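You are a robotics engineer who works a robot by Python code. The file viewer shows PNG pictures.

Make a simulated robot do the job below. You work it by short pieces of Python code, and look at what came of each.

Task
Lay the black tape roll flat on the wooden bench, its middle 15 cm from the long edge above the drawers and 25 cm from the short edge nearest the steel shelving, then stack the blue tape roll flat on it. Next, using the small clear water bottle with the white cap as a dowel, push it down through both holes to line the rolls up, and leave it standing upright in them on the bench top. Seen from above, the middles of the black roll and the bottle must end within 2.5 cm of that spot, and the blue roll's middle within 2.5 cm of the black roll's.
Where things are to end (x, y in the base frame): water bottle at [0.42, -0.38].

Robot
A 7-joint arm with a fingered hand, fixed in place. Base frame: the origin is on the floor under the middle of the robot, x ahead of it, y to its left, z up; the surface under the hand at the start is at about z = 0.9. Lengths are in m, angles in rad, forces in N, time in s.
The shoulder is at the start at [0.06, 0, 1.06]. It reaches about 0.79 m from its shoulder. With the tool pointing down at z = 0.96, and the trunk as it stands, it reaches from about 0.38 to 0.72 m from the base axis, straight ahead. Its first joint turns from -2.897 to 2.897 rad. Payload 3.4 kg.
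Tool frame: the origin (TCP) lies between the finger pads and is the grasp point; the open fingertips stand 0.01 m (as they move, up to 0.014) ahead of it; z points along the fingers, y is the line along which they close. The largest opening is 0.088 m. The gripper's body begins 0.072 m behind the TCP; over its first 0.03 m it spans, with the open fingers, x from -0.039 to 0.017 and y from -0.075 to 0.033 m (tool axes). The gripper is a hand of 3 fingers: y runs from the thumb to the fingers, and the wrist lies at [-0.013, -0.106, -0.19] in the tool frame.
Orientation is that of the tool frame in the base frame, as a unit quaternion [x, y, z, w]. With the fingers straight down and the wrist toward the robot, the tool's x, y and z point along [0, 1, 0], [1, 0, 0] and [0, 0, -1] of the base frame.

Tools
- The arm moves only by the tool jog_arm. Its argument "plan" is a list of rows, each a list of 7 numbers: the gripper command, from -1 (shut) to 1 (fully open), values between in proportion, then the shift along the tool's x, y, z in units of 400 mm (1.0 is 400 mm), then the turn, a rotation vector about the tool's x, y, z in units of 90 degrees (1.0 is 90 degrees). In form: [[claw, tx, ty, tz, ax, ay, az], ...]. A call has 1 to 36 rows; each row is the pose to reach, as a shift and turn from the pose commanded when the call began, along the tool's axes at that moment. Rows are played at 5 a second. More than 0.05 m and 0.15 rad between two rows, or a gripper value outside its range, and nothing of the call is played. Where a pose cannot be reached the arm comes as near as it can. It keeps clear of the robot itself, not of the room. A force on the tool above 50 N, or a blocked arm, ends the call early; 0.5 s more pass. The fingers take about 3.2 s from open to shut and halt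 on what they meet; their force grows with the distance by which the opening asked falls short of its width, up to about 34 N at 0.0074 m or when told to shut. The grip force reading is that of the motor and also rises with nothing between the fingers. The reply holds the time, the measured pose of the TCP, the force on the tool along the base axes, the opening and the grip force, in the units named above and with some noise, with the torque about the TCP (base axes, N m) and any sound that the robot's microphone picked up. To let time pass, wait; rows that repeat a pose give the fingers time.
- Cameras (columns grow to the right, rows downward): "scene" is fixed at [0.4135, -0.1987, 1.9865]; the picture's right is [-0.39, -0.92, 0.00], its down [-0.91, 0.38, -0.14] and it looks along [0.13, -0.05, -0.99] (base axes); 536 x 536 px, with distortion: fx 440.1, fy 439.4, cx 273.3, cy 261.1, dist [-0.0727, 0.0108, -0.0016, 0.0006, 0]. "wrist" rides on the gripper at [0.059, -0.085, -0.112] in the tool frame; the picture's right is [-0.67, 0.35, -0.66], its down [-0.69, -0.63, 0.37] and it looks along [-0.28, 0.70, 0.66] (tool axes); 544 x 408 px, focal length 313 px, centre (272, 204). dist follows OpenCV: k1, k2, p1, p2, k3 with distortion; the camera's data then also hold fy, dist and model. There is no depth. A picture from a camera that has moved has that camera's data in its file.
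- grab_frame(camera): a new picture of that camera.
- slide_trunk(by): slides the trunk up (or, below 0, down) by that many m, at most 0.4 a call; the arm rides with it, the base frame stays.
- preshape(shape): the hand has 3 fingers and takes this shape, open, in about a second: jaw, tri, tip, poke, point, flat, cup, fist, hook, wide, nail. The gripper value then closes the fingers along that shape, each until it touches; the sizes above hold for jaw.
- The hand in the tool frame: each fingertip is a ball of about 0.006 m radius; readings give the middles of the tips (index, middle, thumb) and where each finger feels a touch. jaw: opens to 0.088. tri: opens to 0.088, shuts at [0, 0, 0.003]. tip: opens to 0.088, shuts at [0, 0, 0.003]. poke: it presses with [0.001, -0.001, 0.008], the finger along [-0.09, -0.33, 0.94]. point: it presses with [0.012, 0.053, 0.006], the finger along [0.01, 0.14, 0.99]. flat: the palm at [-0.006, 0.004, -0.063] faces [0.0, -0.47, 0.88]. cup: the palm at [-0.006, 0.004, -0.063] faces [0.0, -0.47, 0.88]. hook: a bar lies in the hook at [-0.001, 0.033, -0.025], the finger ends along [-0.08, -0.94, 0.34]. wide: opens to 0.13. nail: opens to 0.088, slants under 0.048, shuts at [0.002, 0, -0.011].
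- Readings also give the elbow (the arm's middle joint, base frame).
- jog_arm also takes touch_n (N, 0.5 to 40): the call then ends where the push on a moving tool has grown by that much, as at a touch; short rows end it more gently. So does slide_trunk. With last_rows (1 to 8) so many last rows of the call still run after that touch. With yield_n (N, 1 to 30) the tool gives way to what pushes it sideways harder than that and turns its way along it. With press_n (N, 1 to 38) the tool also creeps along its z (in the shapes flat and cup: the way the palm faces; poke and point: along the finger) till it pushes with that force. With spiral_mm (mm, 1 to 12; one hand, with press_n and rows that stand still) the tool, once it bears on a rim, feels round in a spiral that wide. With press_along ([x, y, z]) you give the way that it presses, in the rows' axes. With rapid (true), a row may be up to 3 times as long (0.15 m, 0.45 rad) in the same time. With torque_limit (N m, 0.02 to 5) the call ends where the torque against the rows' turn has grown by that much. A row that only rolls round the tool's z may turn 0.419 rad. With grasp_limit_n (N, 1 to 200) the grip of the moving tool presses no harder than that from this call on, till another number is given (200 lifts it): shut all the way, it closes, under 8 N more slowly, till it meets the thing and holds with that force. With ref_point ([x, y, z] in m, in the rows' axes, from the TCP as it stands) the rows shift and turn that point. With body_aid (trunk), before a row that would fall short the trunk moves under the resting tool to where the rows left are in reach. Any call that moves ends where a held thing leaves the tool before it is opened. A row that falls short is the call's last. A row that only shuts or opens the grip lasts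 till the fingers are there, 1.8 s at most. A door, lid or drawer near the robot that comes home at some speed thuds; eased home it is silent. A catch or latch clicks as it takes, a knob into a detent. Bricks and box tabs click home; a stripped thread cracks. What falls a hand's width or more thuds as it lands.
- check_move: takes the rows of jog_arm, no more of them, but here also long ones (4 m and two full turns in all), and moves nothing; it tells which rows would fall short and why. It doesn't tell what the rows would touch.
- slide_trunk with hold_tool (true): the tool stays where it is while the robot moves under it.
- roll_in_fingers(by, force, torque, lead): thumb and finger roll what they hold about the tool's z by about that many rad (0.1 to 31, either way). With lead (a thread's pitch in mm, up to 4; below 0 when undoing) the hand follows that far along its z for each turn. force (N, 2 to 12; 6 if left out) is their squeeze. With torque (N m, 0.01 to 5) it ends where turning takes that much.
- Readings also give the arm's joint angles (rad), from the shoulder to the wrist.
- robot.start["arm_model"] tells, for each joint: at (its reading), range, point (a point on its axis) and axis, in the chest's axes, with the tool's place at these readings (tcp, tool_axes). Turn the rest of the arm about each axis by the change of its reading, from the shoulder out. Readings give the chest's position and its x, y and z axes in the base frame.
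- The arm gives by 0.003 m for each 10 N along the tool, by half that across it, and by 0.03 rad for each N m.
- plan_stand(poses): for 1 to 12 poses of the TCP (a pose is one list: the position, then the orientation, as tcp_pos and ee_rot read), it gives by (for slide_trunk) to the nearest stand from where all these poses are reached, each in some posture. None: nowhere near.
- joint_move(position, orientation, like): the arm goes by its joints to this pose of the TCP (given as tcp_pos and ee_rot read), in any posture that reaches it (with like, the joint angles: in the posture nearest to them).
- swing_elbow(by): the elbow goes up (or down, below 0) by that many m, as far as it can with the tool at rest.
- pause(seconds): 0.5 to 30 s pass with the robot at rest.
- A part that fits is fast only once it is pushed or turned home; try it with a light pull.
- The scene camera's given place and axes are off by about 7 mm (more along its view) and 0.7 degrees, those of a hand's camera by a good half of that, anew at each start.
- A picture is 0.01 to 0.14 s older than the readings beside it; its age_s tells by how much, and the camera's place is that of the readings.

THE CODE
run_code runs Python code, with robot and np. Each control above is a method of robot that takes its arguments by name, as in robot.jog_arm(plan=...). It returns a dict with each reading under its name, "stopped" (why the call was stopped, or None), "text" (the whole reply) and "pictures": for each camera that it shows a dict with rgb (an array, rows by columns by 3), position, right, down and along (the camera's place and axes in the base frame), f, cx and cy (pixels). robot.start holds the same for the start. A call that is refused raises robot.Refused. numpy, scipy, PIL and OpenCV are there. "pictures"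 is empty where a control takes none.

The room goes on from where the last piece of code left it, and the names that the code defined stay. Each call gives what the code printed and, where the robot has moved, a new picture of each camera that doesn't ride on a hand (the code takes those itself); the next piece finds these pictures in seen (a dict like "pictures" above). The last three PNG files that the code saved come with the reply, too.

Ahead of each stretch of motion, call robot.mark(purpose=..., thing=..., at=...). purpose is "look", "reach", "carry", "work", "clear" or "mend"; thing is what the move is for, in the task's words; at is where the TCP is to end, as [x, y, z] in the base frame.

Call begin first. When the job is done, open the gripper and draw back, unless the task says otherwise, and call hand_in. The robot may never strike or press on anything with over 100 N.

Request:
begin()

```text
The code runs in /workdir/runs/start0.
t: 0.0
tcp_pos: [0.2171, -0.3831, 1.1608]
ee_rot: [0.707, 0.707, -0.001, 0.001]
ft_force: [1.2, 0.4, 0.4]
ft_torque: [-0.02, 0.01, 0.0]
gripper_width: 0.0875
gripper_force: 0.0
shape: jaw
fingertips: [[0.0045, 0.0489, 0.0019], [-0.009, 0.0502, 0.0023], [-0.0001, -0.0496, 0.0013]]
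joint angles: [1.628, 0.222, 0.234, 1.325, 0.586, 1.494, -1.417]
elbow: [0.0639, -0.0921, 1.3069]
trunk travel left (down, up): [-0.533, 0.057]
chest position: [-0.0003, -0.0003, 1.0591]
chest axes: [[1.0, 0.0002, 0.0008], [-0.0002, 1.0, 0.0001], [-0.0008, -0.0001, 1.0]]
at 0 s; pictures: scene
```

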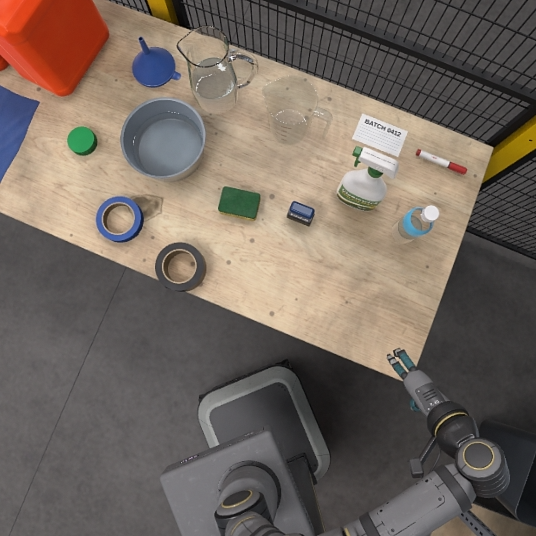

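```python
import numpy as np, cv2
from PIL import Image
print(robot.start.keys())
print(robot.start['text'])
print(robot.start['arm_model'])
for k,v in robot.start['pictures'].items():
    print(k,{a:b for a,b in v.items() if a!='rgb'})
r=robot.grab_frame(camera='wrist')
print({a:b for a,b in r['pictures']['wrist'].items() if a!='rgb'})
W0=r['pictures']['wrist']
Image.fromarray(W0['rgb']).resize((1088,816),Image.LANCZOS).save('w0.png')
S0=robot.start['pictures']['scene']
fr=[robot.grab_frame(camera='scene')['pictures']['scene']['rgb'].astype(float) for i in range(8)]
S0avg=np.mean(fr,0).astype(np.uint8)
Image.fromarray(S0avg).resize((1608,1608),Image.LANCZOS).save('s0.png')
```

```text
dict_keys(['stopped', 'text', 't', 'tcp_pos', 'ee_rot', 'ft_force', 'ft_torque', 'gripper_width', 'gripper_force', 'shape', 'fingertips', 'joint angles', 'elbow', 'trunk travel left (down, up)', 'chest position', 'chest axes', 'pictures', 'arm_model'])
t: 0.0
tcp_pos: [0.2171, -0.3831, 1.1608]
ee_rot: [0.707, 0.707, -0.001, 0.001]
ft_force: [1.2, 0.4, 0.4]
ft_torque: [-0.02, 0.01, 0.0]
gripper_width: 0.0875
gripper_force: 0.0
shape: jaw
fingertips: [[0.0045, 0.0489, 0.0019], [-0.009, 0.0502, 0.0023], [-0.0001, -0.0496, 0.0013]]
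joint angles: [1.628, 0.222, 0.234, 1.325, 0.586, 1.494, -1.417]
elbow: [0.0639, -0.0921, 1.3069]
trunk travel left (down, up): [-0.533, 0.057]
chest position: [-0.0003, -0.0003, 1.0591]
chest axes: [[1.0, 0.0002, 0.0008], [-0.0002, 1.0, 0.0001], [-0.0008, -0.0001, 1.0]]
{'at': [1.62857, 0.22096, 0.233, 1.32488, 0.58661, 1.4947, -1.41773], 'range': [[-2.86234, 2.86234], [-1.46608, 2.05949], [-2.56563, 2.56563], [0.03491, 2.56563], [-2.86234, 2.86234], [-2.00713, 2.00713], [-3.00197, 3.00197]], 'point': [[0.0607, 0.0001, -0.1532], [0.0609, 0.0001, 0.0003], [0.0599, -0.017, 0.0765], [0.0638, -0.0898, 0.2471], [0.0786, -0.187, 0.2843], [0.114, -0.3951, 0.2908], [0.156, -0.3951, 0.2349]], 'axis': [[-0.0008, -0.0001, -1.0], [0.9983, -0.0577, -0.0008], [-0.0118, -0.2187, 0.9757], [0.9844, 0.1689, 0.0498], [0.1675, -0.9854, 0.0307], [0.7898, 0.1527, 0.5941], [0.6011, 0.0, -0.7992]], 'slides': [False, False, False, False, False, False, False], 'tcp': [0.2197, -0.3824, 0.1009], 'tool_axes': [[-0.0002, 1.0, -0.0001], [1.0, 0.0002, -0.0009], [-0.0009, -0.0001, -1.0]]}
scene {'position': array([ 0.4135, -0.1987,  1.9865]), 'right': array([-0.3851, -0.9229,  0.    ]), 'down': array([-0.9142,  0.3814, -0.1368]), 'along': array([ 0.1262, -0.0527, -0.9906]), 'f': 440.1, 'cx': 273.3, 'cy': 261.1, 'fy': 439.4, 'dist': array([-0.0727,  0.0108, -0.0016,  0.0006,  0.    ]), 'model': 'radial', 'age_s': 0.026}
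wrist {'position': array([ 0.1324, -0.3243,  1.2731]), 'right': array([ 0.3495, -0.6696,  0.6554]), 'down': array([-0.6277, -0.6866, -0.3667]), 'along': array([ 0.6956, -0.2832, -0.6603]), 'f': 312.6, 'cx': 272.0, 'cy': 204.0, 'age_s': 0.026}
{'position': array([ 0.1324, -0.3243,  1.2731]), 'right': array([ 0.3495, -0.6696,  0.6554]), 'down': array([-0.6277, -0.6866, -0.3667]), 'along': array([ 0.6956, -0.2832, -0.6603]), 'f': 312.6, 'cx': 272.0, 'cy': 204.0, 'age_s': 0.026}
at 0 s; pictures: w0.png, s0.png
```

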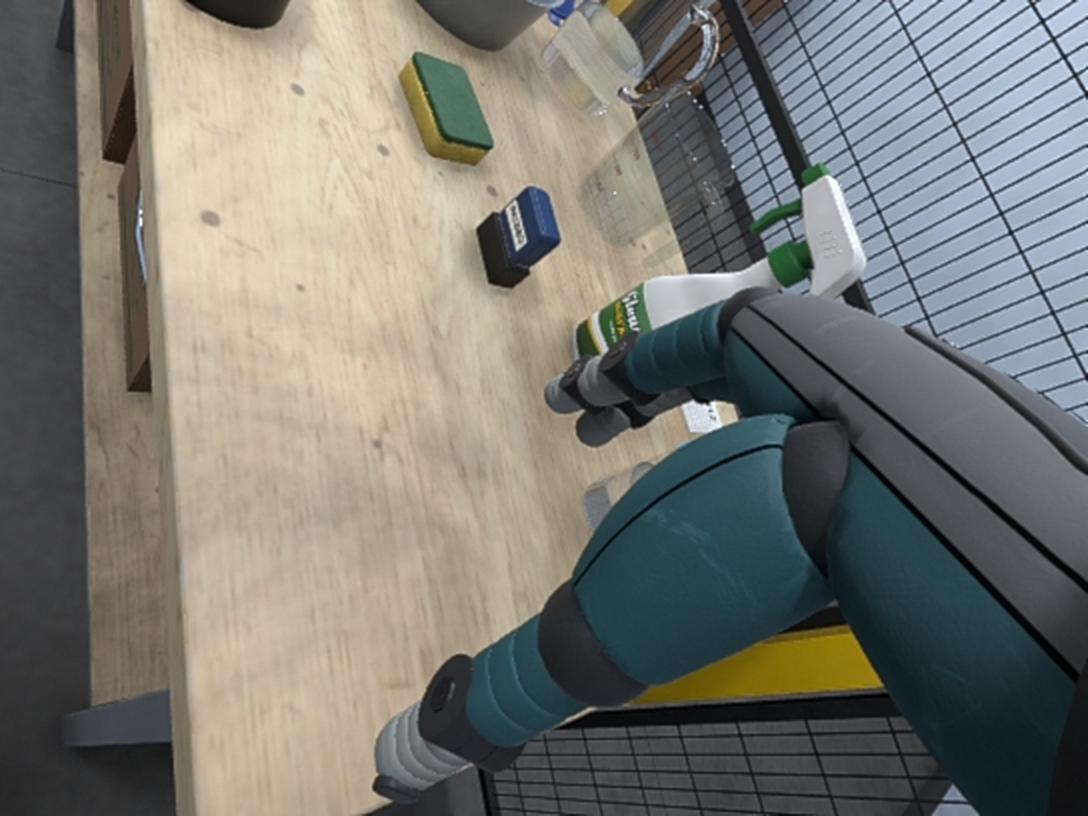

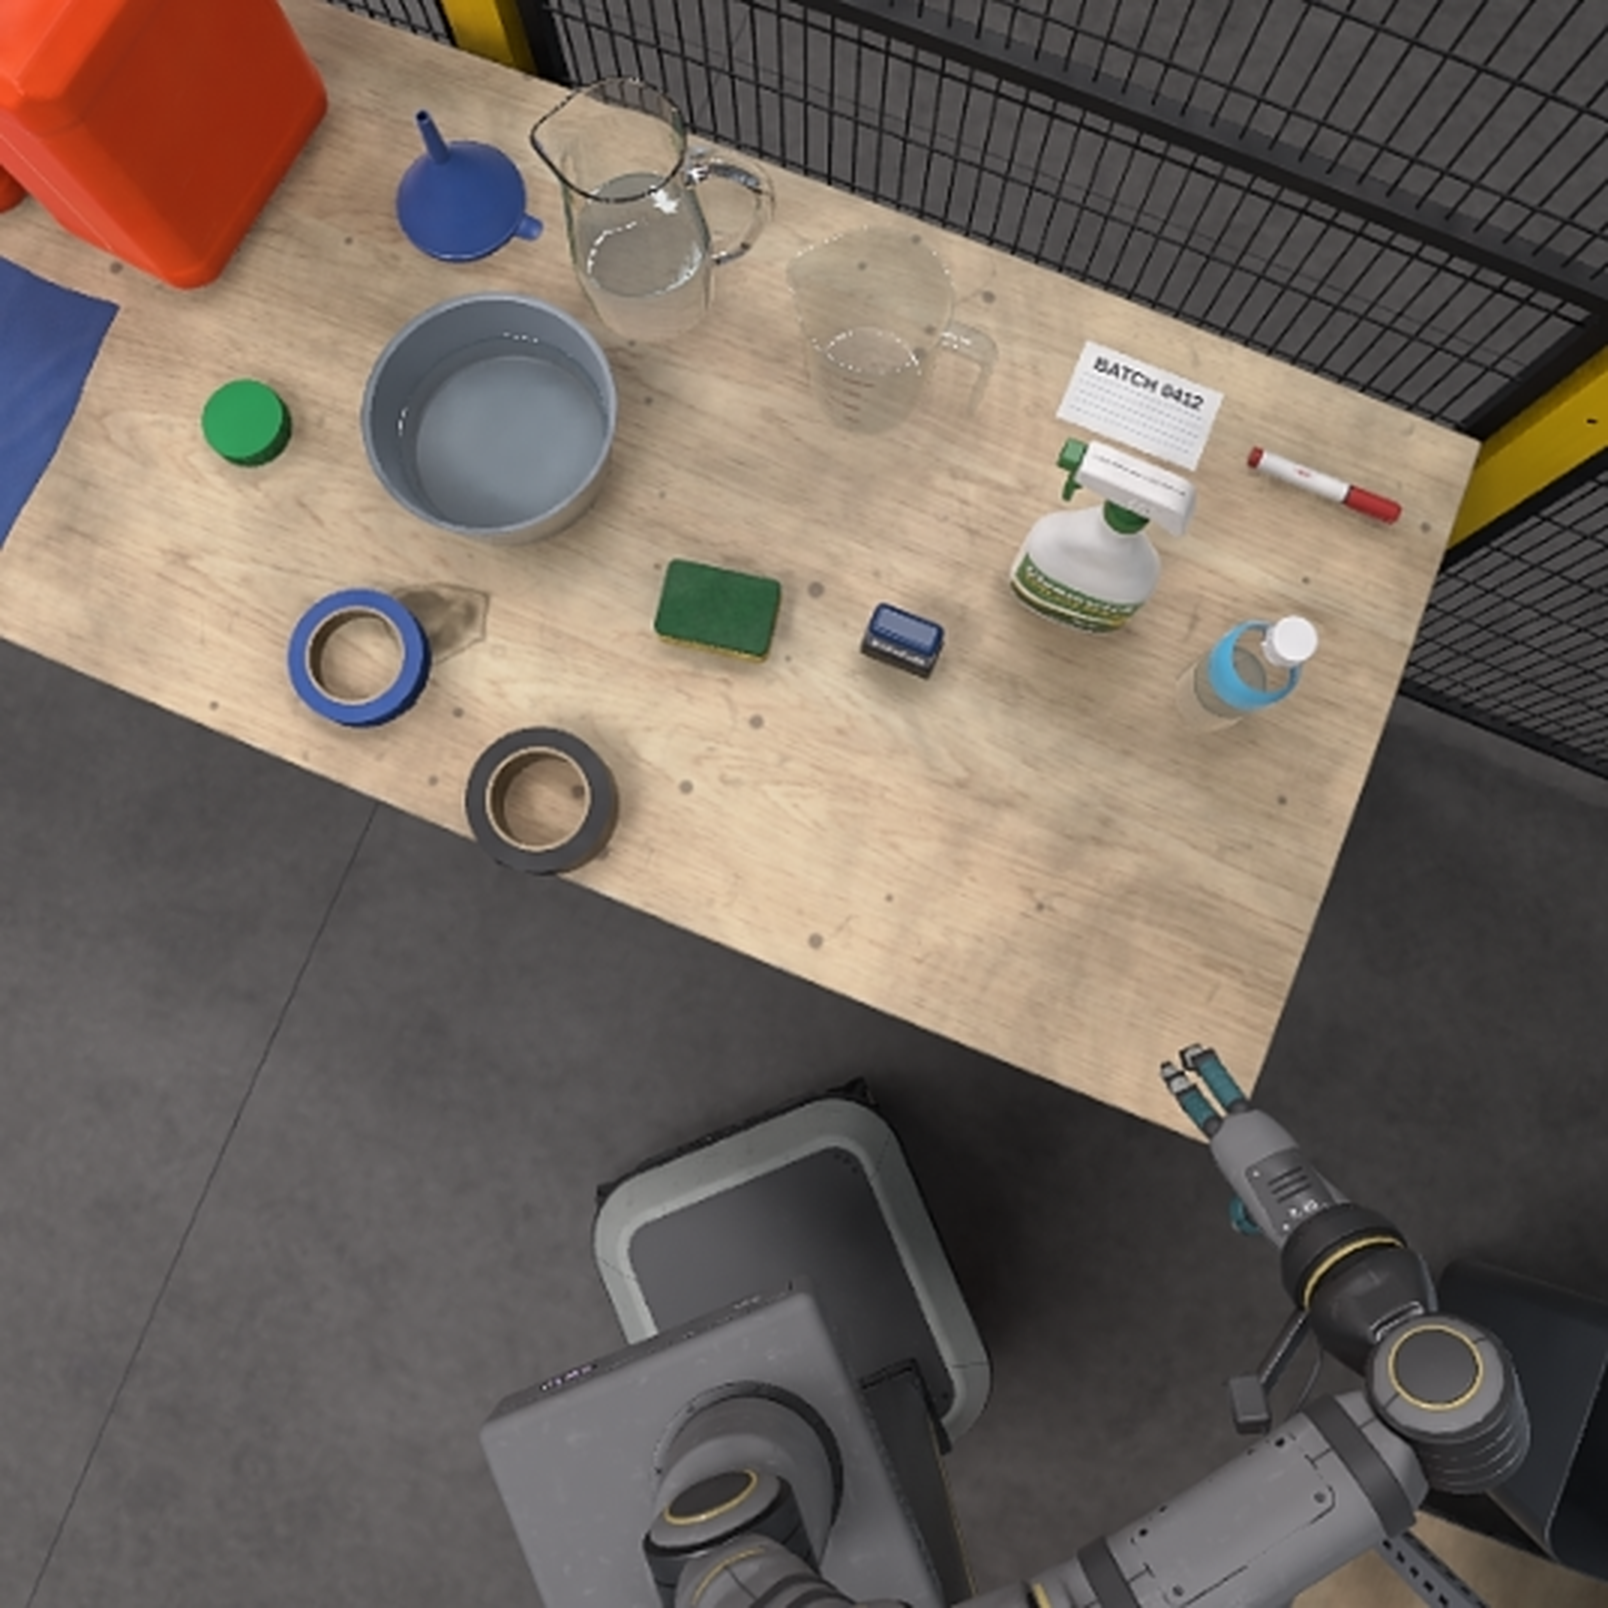

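```python
from scipy.spatial.transform import Rotation as Rot
from scipy.optimize import least_squares
np.set_printoptions(precision=4,suppress=True)
def K(c): return np.array([[c['f'],0,c['cx']],[0,c.get('fy',c['f']),c['cy']],[0,0,1.]])
def RC(c): return np.array([c['right'],c['down'],c['along']])
def ray(c,u,v):
    d=np.array(c.get('dist',np.zeros(5)),float)
    p=cv2.undistortPoints(np.array([[[u,v]]],float),K(c),d)[0,0]
    w=RC(c).T@np.array([p[0],p[1],1]); return w/np.linalg.norm(w)
def hit(c,u,v,z):
    w=ray(c,u,v); o=np.array(c['position']); return o+w*(z-o[2])/w[2]
def proj(c,P):
    P=np.atleast_2d(P); q=(P-np.array(c['position']))@RC(c).T
    d=np.array(c.get('dist',np.zeros(5)),float)
    return cv2.projectPoints(q,np.zeros(3),np.zeros(3),K(c),d)[0][:,0]
def tri(obs):
    A=np.zeros((3,3));b=np.zeros(3)
    for c,u,v in obs:
        w=ray(c,u,v);M=np.eye(3)-np.outer(w,w);A+=M;b+=M@np.array(c['position'])
    P=np.linalg.solve(A,b)
    return P,[np.round(proj(c,P)[0]-[u,v],1) for c,u,v in obs]
def crop(img,x0,y0,x1,y1,s,name,pts=None,grid=10):
    im=np.array(Image.fromarray(img[y0:y1,x0:x1]).resize(((x1-x0)*s,(y1-y0)*s),Image.BICUBIC))
    if grid:
      for x in range((x0//grid+1)*grid,x1,grid):
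        X=int((x-x0+.5)*s);cv2.line(im,(X,0),(X,8),(255,0,0),1);cv2.putText(im,str(x),(X-12,20),0,.4,(255,0,0),1)
      for y in range((y0//grid+1)*grid,y1,grid):
        Y=int((y-y0+.5)*s);cv2.line(im,(0,Y),(8,Y),(255,0,0),1);cv2.putText(im,str(y),(10,Y+4),0,.4,(255,0,0),1)
    if pts is not None:
        for u,v in pts:
            cv2.circle(im,(int(round((u-x0+.5)*s)),int(round((v-y0+.5)*s))),1,(255,0,0),-1)
    Image.fromarray(im).save(name)
# knots: scene px (from 3x) and wrist px (from 2x)
pairs=[((815,941),(210,218)),((686,787),(297,89)),((756,721),(383,150)),((815,590),(491,191)),((1040,906),(377,443)),((889,898),(300,287))]
for a,b in pairs:
    print(tri([(S0,(a[0]+.5)/3-.5,(a[1]+.5)/3-.5),(W0,(b[0]+.5)/2-.5,(b[1]+.5)/2-.5)]))
for n,a in dict(e1=(0,636),e2=(1200,1140),c2=(1480,441),e3=(1255,1095)).items(): print(n,hit(S0,a[0]/3,a[1]/3,.9))
crop(S0avg,85,185,220,300,9,'a.png')
crop(S0avg,380,190,460,260,14,'b.png')
```

```text
(array([ 0.4343, -0.2019,  0.8854]), [array([-0. ,  0.1]), array([0.2, 0.1])])
(array([ 0.5945, -0.1505,  0.8881]), [array([-0.3,  0.4]), array([0.7, 0.5])])
(array([ 0.6243, -0.2264,  0.8877]), [array([-0.3,  0.2]), array([0.4, 0.3])])
(array([ 0.7109, -0.3166,  0.888 ]), [array([-0.3,  0.2]), array([0.3, 0.2])])
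(array([ 0.3888, -0.3873,  0.886 ]), [array([ 0.4, -0.1]), array([-0.6, -0.5])])
(array([ 0.4436, -0.2729,  0.8867]), [array([ 0.1, -0. ]), array([-0.1, -0.1])])
e1 [0.9453 0.3521 0.9   ]
e2 [ 0.1635 -0.428   0.9   ]
c2 [ 0.6089 -0.9103  0.9   ]
e3 [ 0.1785 -0.4844  0.9   ]
at 0 s; pictures: a.png, b.png
```

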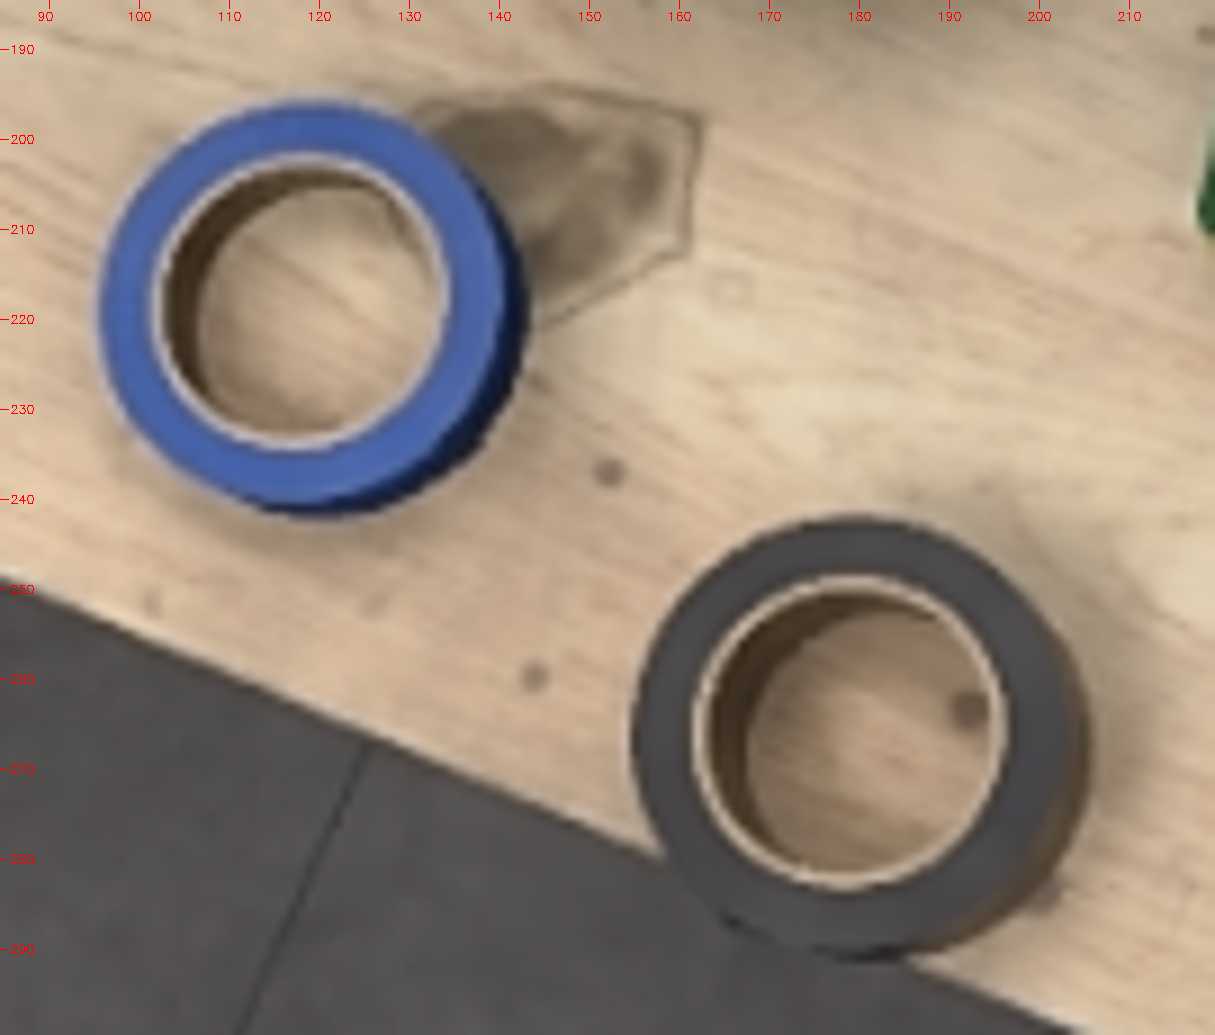

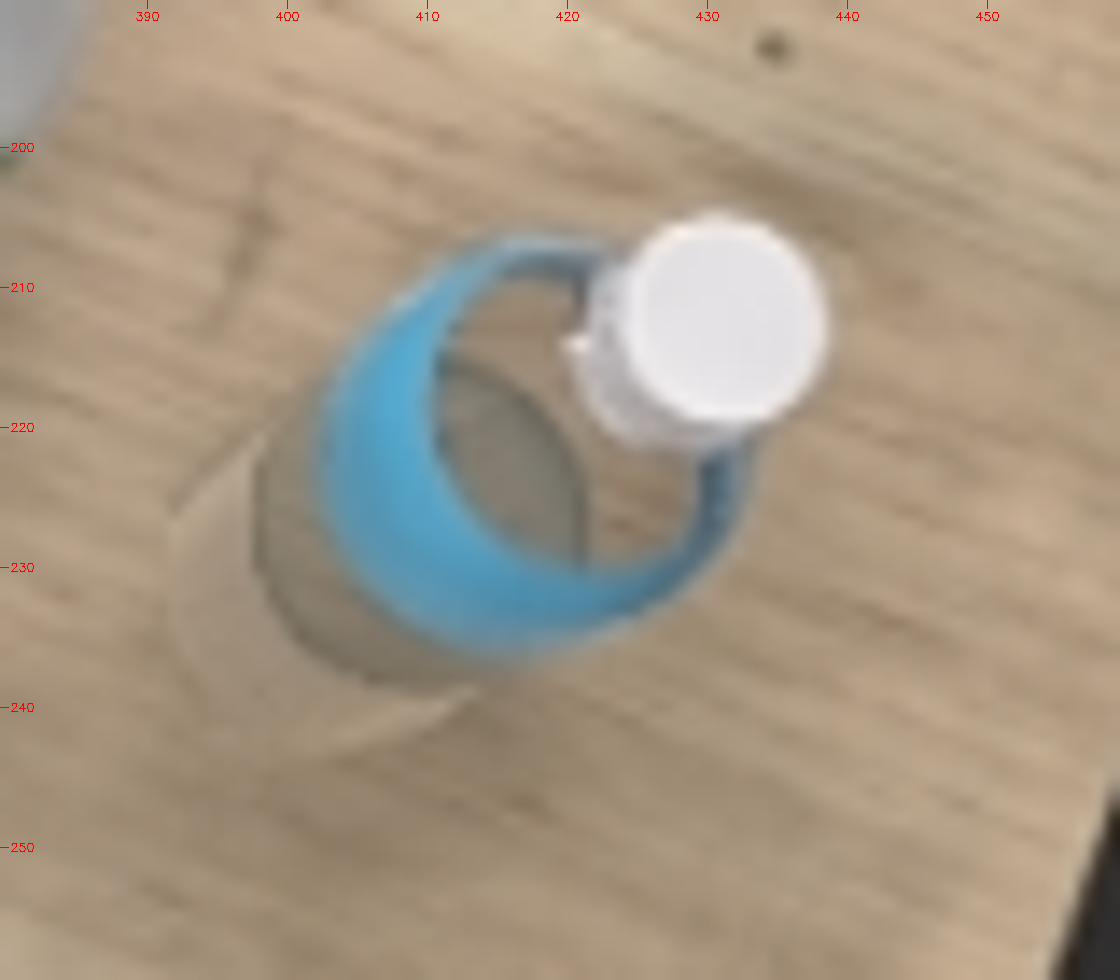

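```python
def uv(P,x0,y0,s): return [(X/s-.5+x0,Y/s-.5+y0) for X,Y in P]
def circ(c,pts,z):
    P=np.array([hit(c,u,v,z)[:2] for u,v in pts])
    f=least_squares(lambda p:np.linalg.norm(P-p[:2],axis=1)-p[2],[*P.mean(0),.04]);return f.x
A=lambda P:uv(P,85,185,9); B=lambda P:uv(P,380,190,14)
blu_o=A([(98,305),(312,98),(506,290),(295,503)]);blu_i=A([(162,305),(308,164),(441,295),(295,438)]);blu_b=A([(198,320),(340,187),(240,228)])
blk_o=A([(630,735),(855,514),(1066,730),(845,950)]);blk_i=A([(706,735),(853,588),(993,725),(843,875)]);blk_b=A([(747,745),(885,611),(788,652)])
for zt in (.887,.9):
  print('table',zt)
  for n,o,i,b in (('blue',blu_o,blu_i,blu_b),('black',blk_o,blk_i,blk_b)):
    def res(h):
        ci=circ(S0,i,zt+h[0]);P=np.array([hit(S0,u,v,zt)[:2] for u,v in b]);return np.linalg.norm(P-ci[:2],axis=1)-ci[2]
    h=least_squares(res,[.04],diff_step=1e-2).x[0]
    print(n,h,circ(S0,o,zt+h),circ(S0,i,zt+h))
  cap=B([(624,320),(722,214),(829,322),(730,425)])
  base=B([(165,590),(190,690),(250,750),(330,765),(175,520)])
  print('base',circ(S0,base,zt))
  for h in (.14,.16,.18,.2): print(h,circ(S0,cap,zt+h))
  lab=B([(435,400),(600,575),(465,300),(700,480),(480,520)])
  for h in (.08,.1,.12): print('lab',h,circ(S0,lab,zt+h))
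  wat=B([(252,510),(420,690),(588,520),(450,358),(300,635)])
  for h in (.02,.04,.06): print('wat',h,circ(S0,wat,zt+h))
# edges
g=S0avg.astype(float); wood=(g[...,0]-g[...,2])
def edgepts(p,q,n=40):
    p=np.array(p,float);q=np.array(q,float);d=(q-p)/np.linalg.norm(q-p);nn=np.array([-d[1],d[0]]);out=[]
    from scipy.ndimage import map_coordinates
    for t in np.linspace(0,1,n):
        s=np.linspace(-4,4,81);P=p+(q-p)*t+s[:,None]*nn
        v=map_coordinates(g[...,0],[P[:,1],P[:,0]],order=3);k=np.argmax(abs(np.gradient(v)));out.append(P[k])
    return out
L=edgepts((3,213),(150,277))+edgepts((195,295),(390,376));Sh=edgepts((420,358),(465,237))
for zt in (.887,.9):
    ls=[]
    for E in (L,Sh):
        P=np.array([hit(S0,u,v,zt)[:2] for u,v in E]);m=P.mean(0);d=np.linalg.svd(P-m)[2];n=d[1]*np.sign(d[1]@(np.array([.42,-.38])-m));ls.append((m,n));print(m,n,np.std((P-m)@n))
    print('spot',np.linalg.solve([ls[0][1],ls[1][1]],[ls[0][1]@ls[0][0]+.15,ls[1][1]@ls[1][0]+.25]))
R0=Rot.from_quat(robot.start['ee_rot']);tips=R0.apply(robot.start['fingertips'])+robot.start['tcp_pos']
crop(S0avg,375,335,435,425,12,'a.png',proj(S0,tips))
crop(W0['rgb'],160,160,360,408,4,'b.png',proj(W0,tips),20)
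```

```text
table 0.887
blue 0.02589023887674992 [0.803  0.0633 0.0582] [0.8027 0.0634 0.0396]
black 0.04371952965609632 [ 0.6261 -0.0385  0.0593] [ 0.6258 -0.0389  0.039 ]
base [ 0.4941 -0.592   0.031 ]
0.14 [ 0.5009 -0.6217  0.0171]
0.16 [ 0.4991 -0.6129  0.0168]
0.18 [ 0.4973 -0.6041  0.0164]
0.2 [ 0.4955 -0.5953  0.0161]
lab 0.08 [ 0.5011 -0.6161  0.0255]
lab 0.1 [ 0.4994 -0.6079  0.025 ]
lab 0.12 [ 0.4976 -0.5997  0.0245]
wat 0.02 [ 0.4995 -0.6066  0.0308]
wat 0.04 [ 0.4979 -0.599   0.0303]
wat 0.06 [ 0.4963 -0.5914  0.0297]
table 0.9
blue 0.02558412419817864 [0.7984 0.0602 0.0575] [0.7981 0.0603 0.0391]
black 0.043202555432966916 [ 0.6236 -0.0404  0.0586] [ 0.6233 -0.0408  0.0386]
base [ 0.4932 -0.5873  0.0306]
0.14 [ 0.4997 -0.616   0.0169]
0.16 [ 0.4979 -0.6072  0.0166]
0.18 [ 0.4961 -0.5984  0.0162]
0.2 [ 0.4943 -0.5895  0.0158]
lab 0.08 [ 0.5    -0.6108  0.0252]
lab 0.1 [ 0.4982 -0.6026  0.0247]
lab 0.12 [ 0.4965 -0.5944  0.0242]
wat 0.02 [ 0.4984 -0.6016  0.0305]
wat 0.04 [ 0.4968 -0.5941  0.0299]
wat 0.06 [ 0.4952 -0.5865  0.0293]
[ 0.576  -0.0162] [ 0.7062 -0.708 ] 0.00022196098080967962
[ 0.3068 -0.6131] [0.7088 0.7054] 0.00017951017620371107
spot [ 0.4256 -0.3781]
[ 0.5741 -0.0184] [ 0.7062 -0.708 ] 0.0002193366126873269
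[ 0.3081 -0.6082] [0.7088 0.7054] 0.0001773877275537492
spot [ 0.4288 -0.3751]
at 0 s; pictures: a.png, b.png
```

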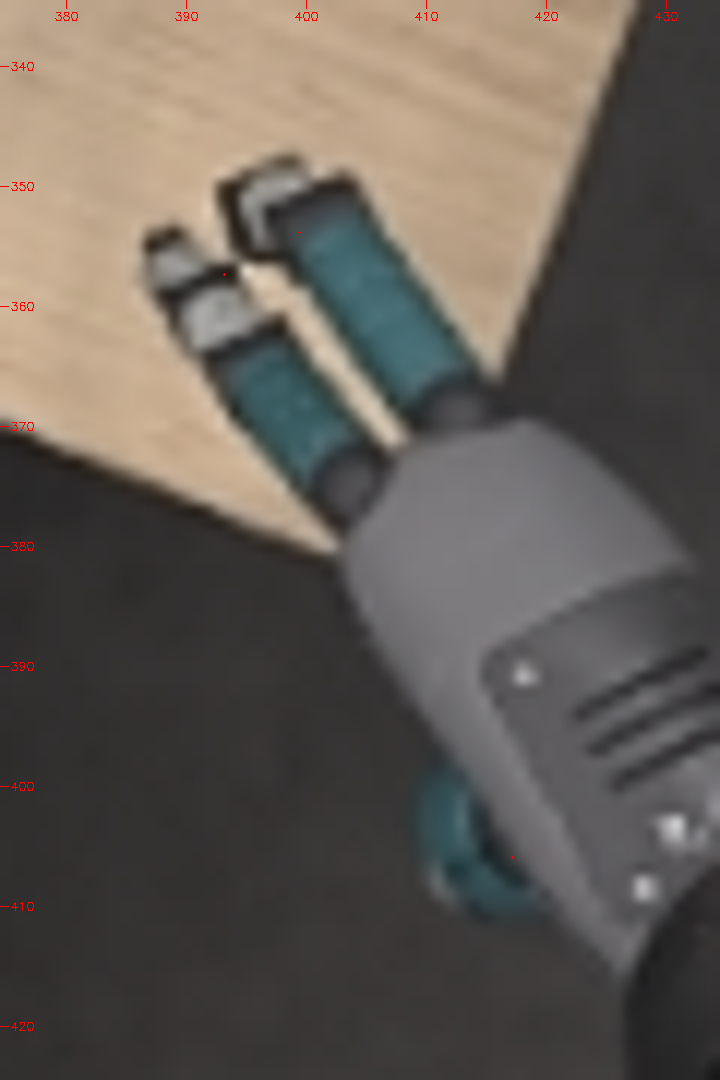

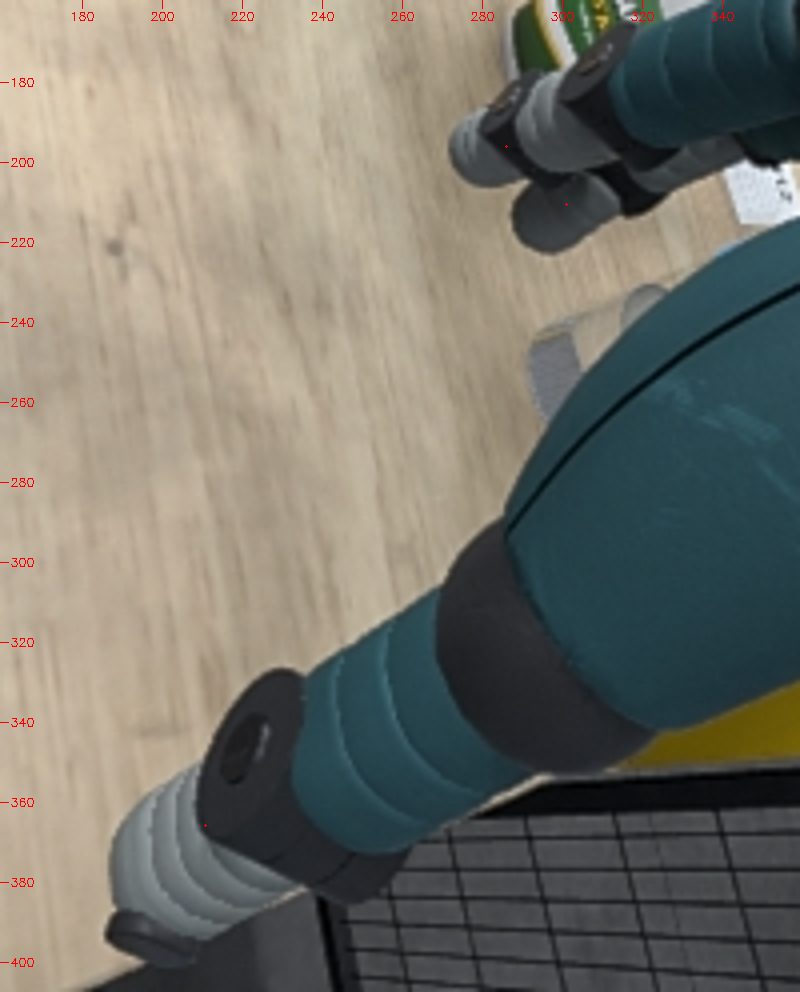

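```python
from scipy.spatial.transform import Slerp
from scipy.ndimage import gaussian_filter1d
RD=Rot.from_matrix(np.array([[0,1,0],[1,0,0],[0,0,-1.]]).T)
def down(yaw,tilt=0): return Rot.from_euler('z',yaw,degrees=True)*Rot.from_euler('y',-tilt,degrees=True)*RD
RS=Rot.from_matrix(np.array([[0,0,1],[0,-1,0],[1,0,0.]]).T)
def side(yaw,pitch): return Rot.from_euler('z',yaw,degrees=True)*Rot.from_euler('y',pitch,degrees=True)*RS
def claw(w): return float(np.clip(-1+2*w/.088,-1,1))
st=dict(p=np.array(robot.start['tcp_pos']),R=Rot.from_quat(robot.start['ee_rot']),g=1.0)
def row(p,R,g): return [float(g),*(st['R'].inv().apply(np.array(p)-st['p'])/.4).tolist(),*((st['R'].inv()*R).as_rotvec()/(np.pi/2)).tolist()]
def path(wps,v=.04,w=.12,blend=.5):
    # wps: (p,R,g[,v]); v,w: largest step per row
    P=[st['p']]+[np.array(x[0],float) for x in wps];Rs=[st['R']]+[x[1] for x in wps];G=[st['g']]+[x[2] for x in wps]
    T=[0]
    for i,x in enumerate(wps):
        vv=x[3] if len(x)>3 else v
        T.append(T[-1]+max(np.linalg.norm(P[i+1]-P[i])/vv,(Rs[i].inv()*Rs[i+1]).magnitude()/w,.3))
    sig=max(blend,.3);pad=2.5*sig;dt=.02
    t=np.arange(-pad-3*sig,T[-1]+pad+3*sig,dt);tc=np.clip(t,0,T[-1])
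    X=np.c_[[np.interp(tc,T,np.array(P)[:,k]) for k in range(3)]].T
    q=Slerp(T,Rot.concatenate(Rs))(tc).as_quat()
    for i in range(1,len(q)):
        if q[i]@q[i-1]<0:q[i]*=-1
    Y=gaussian_filter1d(np.c_[X,q,np.interp(tc,T,G)],sig/dt,axis=0,mode='nearest')
    n=int(np.ceil(T[-1]+1.4*pad));ts=np.linspace(-.7*pad,T[-1]+.7*pad,n+1)[1:]
    out=[]
    for s in ts:
        y=Y[np.argmin(abs(t-s))];out.append((y[:3],Rot.from_quat(y[3:7]),float(np.clip(y[7],-1,1))))
    out[-1]=(P[-1],Rs[-1],G[-1]);return out
def play(ps,**kw):
    r=robot.jog_arm(plan=[row(*x) for x in ps],**kw)
    if r['stopped']: st.update(p=np.array(r['tcp_pos']),R=Rot.from_quat(r['ee_rot']),g=ps[-1][2])
    else: st.update(p=np.array(ps[-1][0]),R=ps[-1][1],g=ps[-1][2])
    print('STOP:',r['stopped']);print(r['text']);print('aim',ps[-1][0]);return r
def chk(ps): print(robot.check_move(plan=[row(*x[:3]) for x in ps])['text'])
def wall(c,yaw,z,r=.0485): a=np.radians(yaw);return np.array([c[0]-r*np.cos(a),c[1]-r*np.sin(a),z])
blk=np.array([.626,-.039]);blu=np.array([.803,.063]);bot=np.array([.495,-.592]);spot=np.array([.422,-.379])
seq=[(wall(blk,-5,1.01),down(-5),0),(wall(blk,-5,.915),down(-5),0),(wall(blk,-5,.97),down(-5),0),(wall(spot,-40,.97),down(-40),0),(wall(spot,-40,.915),down(-40),0),(wall(spot,-40,1),down(-40),0)]
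chk(seq)
for tilt in (5,10,15,20):
    print(tilt);chk(seq+[(wall(blu,5,.98),down(5,tilt),0),(wall(blu,5,.90),down(5,tilt),0)])
for yaw,pitch in ((-25,20),(-25,30),(-40,20),(-40,30)):
    print(yaw,pitch);chk(seq+[([.4,-.5,1.1],side(yaw,pitch),0),([*bot,1.01],side(yaw,pitch),0),([*bot,1.12],side(yaw,pitch),0),([*spot,1.12],side(yaw+10,pitch),0),([*spot,1.01],side(yaw+10,pitch),0)])
```

```text
every row is in reach
fingertips at the last pose, as now bent (base frame): [[0.427, -0.374, 0.998], [0.419, -0.386, 0.997], [0.348, -0.315, 0.999]]
5
would fall short: row 7, 8 (row 7: the arm is stretched; short by 0.016 m and 0.017 rad; no clear posture reaches the last pose from here; it does with the tool turned by [0.017, -0.262, 0.0] rad about the base axes; with body_aid the robot looks for a place from which the rows are in reach)
fingertips at the last pose, as now bent (base frame): [[0.805, 0.069, 0.903], [0.807, 0.056, 0.902], [0.707, 0.056, 0.896]]
10
every row is in reach
fingertips at the last pose, as now bent (base frame): [[0.804, 0.069, 0.907], [0.807, 0.056, 0.907], [0.707, 0.056, 0.891]]
15
every row is in reach
fingertips at the last pose, as now bent (base frame): [[0.803, 0.069, 0.912], [0.806, 0.055, 0.911], [0.708, 0.056, 0.887]]
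20
every row is in reach
fingertips at the last pose, as now bent (base frame): [[0.802, 0.069, 0.916], [0.805, 0.055, 0.915], [0.71, 0.056, 0.883]]
-25 20
every row is in reach
fingertips at the last pose, as now bent (base frame): [[0.414, -0.426, 1.014], [0.41, -0.426, 1.0], [0.437, -0.33, 1.009]]
-25 30
every row is in reach
fingertips at the last pose, as now bent (base frame): [[0.415, -0.426, 1.013], [0.409, -0.426, 1.0], [0.437, -0.33, 1.009]]
-40 20
every row is in reach
fingertips at the last pose, as now bent (base frame): [[0.402, -0.422, 1.014], [0.398, -0.421, 1.0], [0.449, -0.335, 1.009]]
-40 30
every row is in reach
fingertips at the last pose, as now bent (base frame): [[0.403, -0.423, 1.013], [0.397, -0.42, 1.0], [0.449, -0.335, 1.009]]
at 0 s; pictures: scene
```

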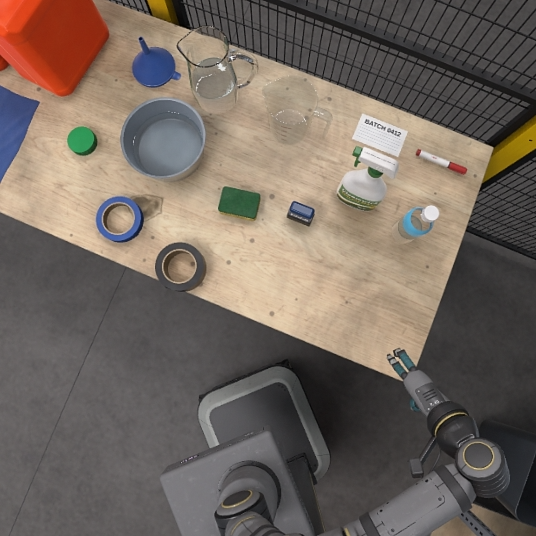

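```python
p=wall(blk,-5,.99)
robot.mark(purpose='reach',thing='black tape roll',at=p.tolist())
ps=path([(wall(blk,-5,1.04)+[-.02,-.02,0],down(-5),claw(.05)),(p,down(-5),claw(.05),.025)],blend=.8)
print(len(ps))
r=play(ps)
def wpic(n=3):
    fs=[robot.grab_frame(camera='wrist')['pictures']['wrist'] for i in range(n)]
    c=dict(fs[-1]);c['rgb']=np.mean([f['rgb'] for f in fs],0).astype(np.uint8)
    for k in ('position','right','down','along'): c[k]=np.mean([f[k] for f in fs],0)
    return c
def spic(n=4):
    fs=[robot.grab_frame(camera='scene')['pictures']['scene'] for i in range(n)]
    c=dict(fs[-1]);c['rgb']=np.mean([f['rgb'] for f in fs],0).astype(np.uint8);return c
def ring(c,r,z,n=60): a=np.linspace(0,2*np.pi,n,endpoint=False);return np.c_[c[0]+r*np.cos(a),c[1]+r*np.sin(a),np.full(n,z)]
S1=spic();W1=wpic()
crop(W1['rgb'],0,0,544,408,3,'w.png',proj(W1,np.r_[ring(blk,.059,.931),ring(blk,.039,.931),ring(blu,.058,.913),ring(blu,.039,.913)]),20)
```

```text
18
STOP: None
t: 4.2
tcp_pos: [0.5797, -0.0337, 0.9895]
ee_rot: [0.738, 0.675, 0.002, 0.0]
ft_force: [0.1, 0.4, 0.0]
ft_torque: [0.02, 0.0, 0.01]
gripper_width: 0.0487
gripper_force: 0.1
shape: jaw
fingertips: [[0.0049, 0.0319, 0.0039], [-0.0088, 0.0316, 0.0027], [0.0004, -0.0318, 0.0031]]
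joint angles: [0.602, 0.414, 0.62, 1.696, -0.494, 0.487, 0.351]
elbow: [0.181, -0.0587, 1.286]
joints allow a turn about the tool's z of: [1.92, -1.745]
trunk travel left (down, up): [-0.533, 0.057]
chest position: [0.0001, 0.0004, 1.0597]
chest axes: [[1.0, 0.0, 0.0002], [0.0, 1.0, -0.0004], [-0.0002, 0.0004, 1.0]]
aim [ 0.5777 -0.0348  0.99  ]
at 4 s; pictures: scene, w.png
```

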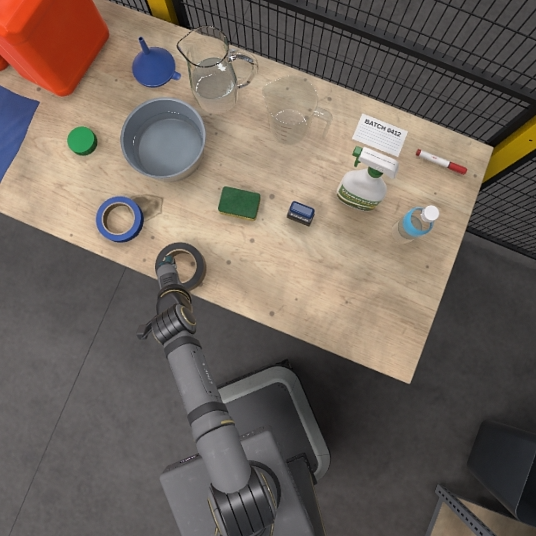

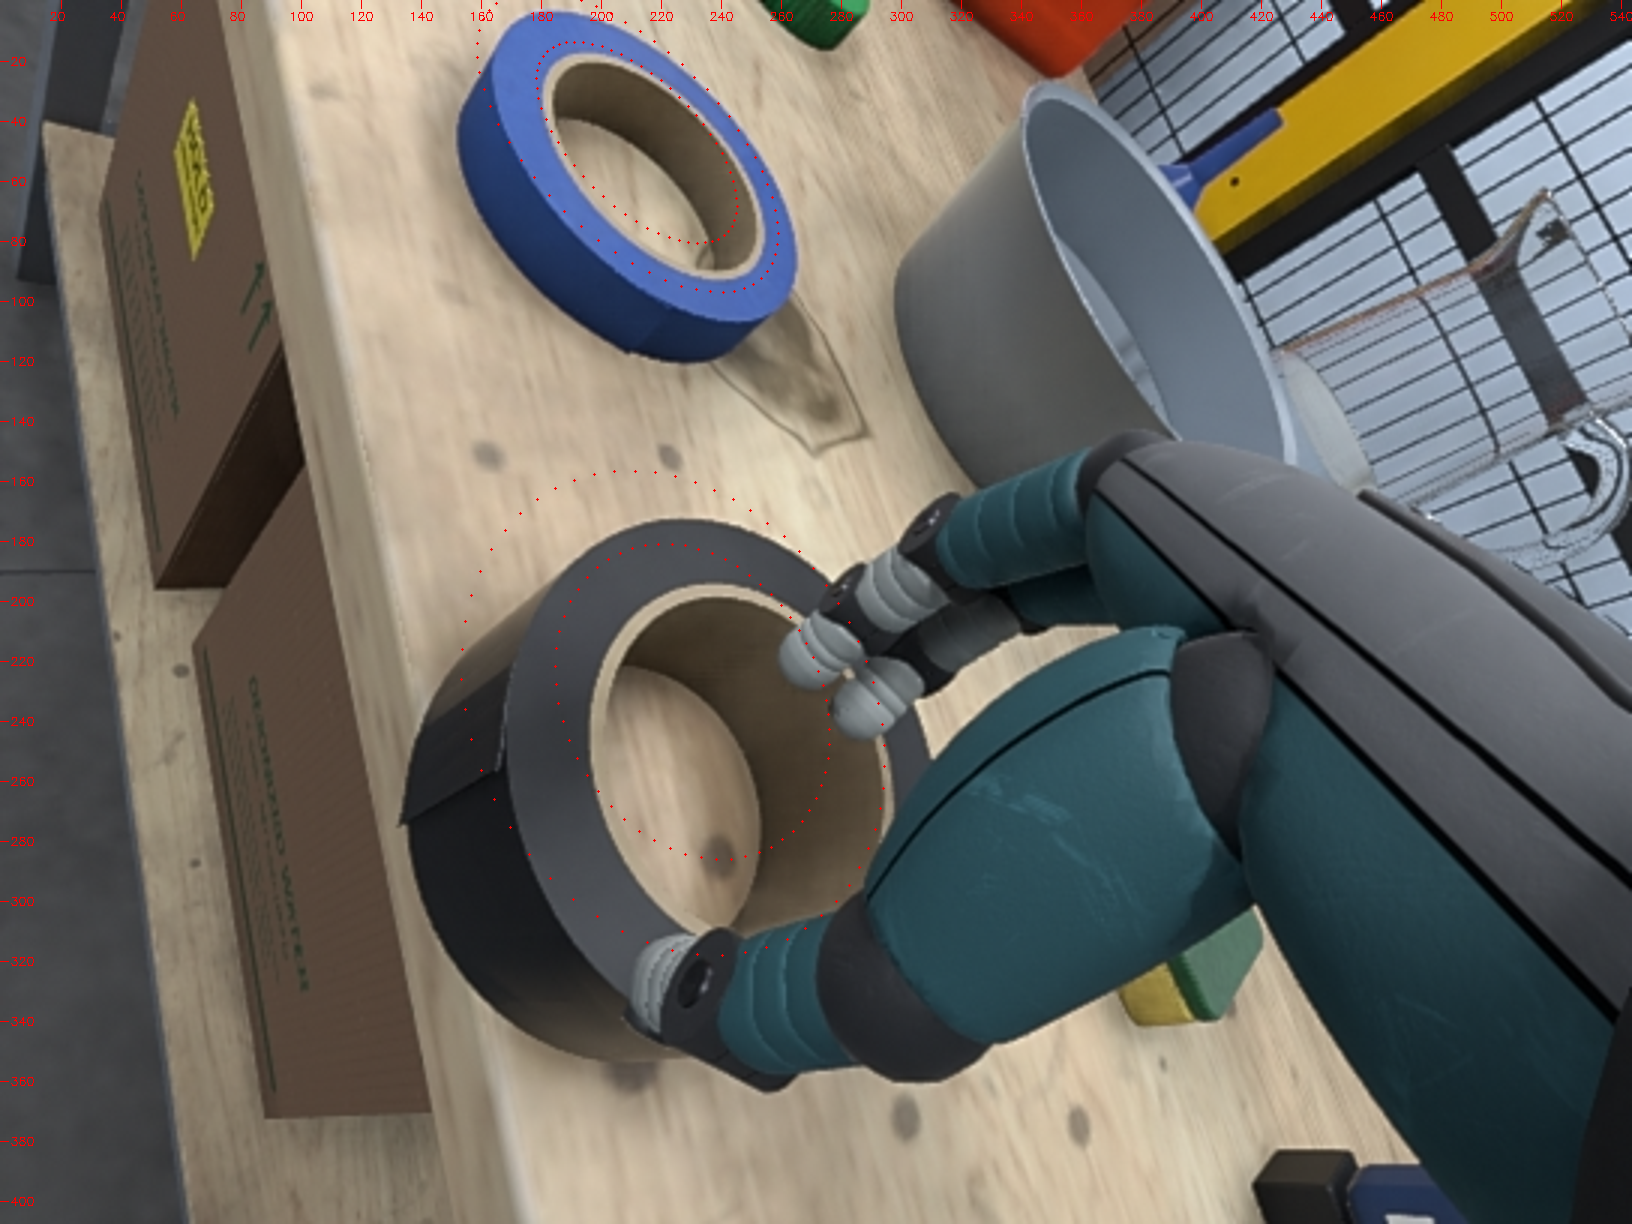

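```python
U3=lambda P:uv(P,0,0,3);U2=lambda P:uv(P,0,0,2)
def corr(c,e):
    c=dict(c);M=RC(c);u,_,vt=np.linalg.svd(M);M=u@vt
    c['position']=np.array(c['position'])+M.T@e[:3];M2=Rot.from_rotvec(e[3:]).as_matrix()@M
    c['right'],c['down'],c['along']=M2;return c
cams={'S0':S0,'W0':W0,'W1':W1}
marks=[{'S0':U3([a])[0],'W0':U2([b])[0]} for a,b in pairs]
marks[1]['W1']=U3([(905,1118)])[0];marks[2]['W1']=U3([(1079,1126)])[0]
for a,b in [((534,677),(488,456)),((608,472),(670,457)),((969,709),(718,858)),((702,120),(866,435)),((688,255),(815,453))]:
    marks.append({'S0':A([a])[0],'W1':U3([b])[0]})
def tipsW(r): return Rot.from_quat(r['ee_rot']).apply(r['fingertips'])+r['tcp_pos']
# tips in camera frame by nominal mount
Rm=RC(W0)@R0.as_matrix(); tm=R0.inv().apply(np.array(W0['position'])-robot.start['tcp_pos']);print(tm)
def tipsC(c,ft): return (np.array(ft)-tm)@Rm.T@RC(c)+c['position']
tipobs=[('W1',tipsC(W1,r['fingertips'])[0],U3([(811,656)])[0]),('W1',tipsC(W1,r['fingertips'])[1],U3([(865,706)])[0]),
 ('W0',tipsC(W0,robot.start['fingertips'])[0],uv([(487,149)],160,160,4)[0]),('W0',tipsC(W0,robot.start['fingertips'])[1],uv([(550,215)],160,160,4)[0])]
cobs=[('S0',0,'o',1,blk_o),('S0',0,'i',1,blk_i),('S0',0,'i',0,blk_b),('S0',1,'o',1,blu_o),('S0',1,'i',1,blu_i),('S0',1,'i',0,blu_b),
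('W1',0,'o',1,U3([(680,519),(780,548),(570,575),(506,750),(540,890),(600,980),(925,745)])),
('W1',0,'i',1,U3([(720,597),(640,638),(605,750),(640,865),(882,790)])),
('W1',0,'i',0,U3([(625,665),(700,698),(761,830),(740,915)])),
('W1',0,'o',0,U3([(408,830),(440,950),(520,1035),(420,720)])),
('W1',1,'o',1,U3([(555,11),(491,85),(560,220),(725,321),(796,255),(740,132),(650,48)])),
('W1',1,'i',1,U3([(595,62),(552,108),(718,270),(757,230),(620,215),(690,118)])),
('W1',1,'i',0,U3([(570,118),(650,156),(712,250)])),
('W1',1,'o',0,U3([(458,140),(520,268),(690,362)]))]
def ba(verbose=True):
    def f(x):
        cs={k:corr(c,x[:6] if k[0]=='S' else x[6:12]) for k,c in cams.items()};zt=x[12];ro=x[13:23].reshape(2,5);res=[]
        res+=list(x[:6]/[.005,.005,.009,.009,.009,.009])+list(x[6:12]/[.003,.003,.005,.005,.005,.005])
        for i,m in enumerate(marks):
            P=[*x[23+2*i:25+2*i],zt]
            for k,p in m.items(): res+=list((proj(cs[k],P)[0]-p)/(.4 if k[0]=='S' else .8))
        for k,P,p in tipobs: res+=list((proj(cs[k],P)[0]-p)/1.)
        for k,j,w,top,pts in cobs:
            cx,cy,h,r_o,r_i=ro[j]
            for u,v in pts: res.append((np.linalg.norm(hit(cs[k],u,v,zt+h*top)[:2]-[cx,cy])-(r_o if w=='o' else r_i))/.0012)
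        for z,s in zobs: res.append((zt-z)/s)
        return np.array(res)
    x0=np.r_[np.zeros(12),.89,.62,-.04,.045,.059,.038,.8,.06,.025,.058,.038,np.concatenate([hit(S0,*m['S0'],.89)[:2] for m in marks])]
    s=least_squares(f,x0,x_scale=.01,jac='3-point');x=s.x;sd=np.sqrt(np.diag(np.linalg.inv(s.jac.T@s.jac)))
    print('rms',np.sqrt(np.mean(s.fun**2)),'max',abs(s.fun).max());print(x[:6],x[6:12]);print('zt',x[12],sd[12]);print(x[13:23].reshape(2,5));print(sd[13:23]);return x
zobs=[]
X=ba()
```

```text
[ 0.0585 -0.0847 -0.1125]
rms 0.5616631863361028 max 2.7966797347188668
[ 0.0034  0.0019  0.0126  0.0049 -0.006   0.0037] [ 0.0009 -0.0017  0.0015  0.0026 -0.0073  0.0007]
zt 0.902947937776485 0.0022674019742331187
[[ 0.61   -0.0509  0.0466  0.0573  0.0379]
 [ 0.7829  0.0499  0.0233  0.0561  0.0375]]
[0.0022 0.0015 0.0008 0.0004 0.0003 0.0023 0.0015 0.0005 0.0004 0.0003]
at 4 s; pictures: none, as the robot has not moved
```

```python
blk=X[13:15].copy();blu=X[18:20].copy();ZT=.902
p=wall(blk,-5,.928,.0477)
robot.mark(purpose='reach',thing='black tape roll',at=p.tolist())
ps=path([(wall(blk,-5,.968,.0477),down(-5),claw(.05),.018),(p,down(-5),claw(.05),.015)],blend=.5)
r=play(ps)
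if not r['stopped'] and np.linalg.norm(r['ft_force'])<4:
    r=play([(p,down(-5),-1)],grasp_limit_n=28)
W2=corr(wpic(),X[6:12])
crop(W2['rgb'],0,0,544,408,3,'w.png',proj(W2,np.r_[ring(blk,.0573,.9495),ring(blk,.038,.9495),ring(blu,.056,.926),ring(blu,.0375,.926)]),20)
```

```text
STOP: None
t: 6.0
tcp_pos: [0.5631, -0.0447, 0.9284]
ee_rot: [0.738, 0.675, 0.002, 0.0]
ft_force: [0.0, -0.2, 0.1]
ft_torque: [0.03, -0.05, -0.02]
gripper_width: 0.0487
gripper_force: 0.2
shape: jaw
fingertips: [[0.0049, 0.0319, 0.0039], [-0.0088, 0.0316, 0.0027], [0.0004, -0.0318, 0.0031]]
joint angles: [0.534, 0.452, 0.483, 1.834, -0.586, 0.29, 0.44]
elbow: [0.1902, -0.0564, 1.2807]
joints allow a turn about the tool's z of: [2.269, -1.92]
trunk travel left (down, up): [-0.533, 0.057]
chest position: [0.0002, 0.0004, 1.0597]
chest axes: [[1.0, 0.0, 0.0001], [0.0, 1.0, -0.0004], [-0.0001, 0.0004, 1.0]]
aim [ 0.5625 -0.0467  0.928 ]
STOP: None
t: 8.2
tcp_pos: [0.5634, -0.0446, 0.9285]
ee_rot: [0.738, 0.675, 0.002, 0.0]
ft_force: [0.8, 0.4, -0.4]
mean force: [0.17, 0.26, -0.06]
ft_torque: [0.01, -0.03, 0.03]
gripper_width: 0.0119
gripper_force: 22.2
shape: jaw
fingertips: [[0.005, 0.0132, 0.0033], [-0.0095, 0.0116, 0.0042], [-0.001, -0.0118, 0.0013]]
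touch: [[0.0057, 0.0098, 0.002], [-0.0105, 0.0092, 0.004], [0.0003, -0.0082, 0.0019]]
joint angles: [0.532, 0.452, 0.483, 1.834, -0.586, 0.288, 0.44]
elbow: [0.1902, -0.0564, 1.2807]
joints allow a turn about the tool's z of: [2.269, -1.92]
trunk travel left (down, up): [-0.533, 0.057]
chest position: [0.0002, 0.0004, 1.0597]
chest axes: [[1.0, 0.0, 0.0001], [0.0, 1.0, -0.0004], [-0.0001, 0.0004, 1.0]]
aim [ 0.5625 -0.0467  0.928 ]
at 8 s; pictures: scene, w.png
```

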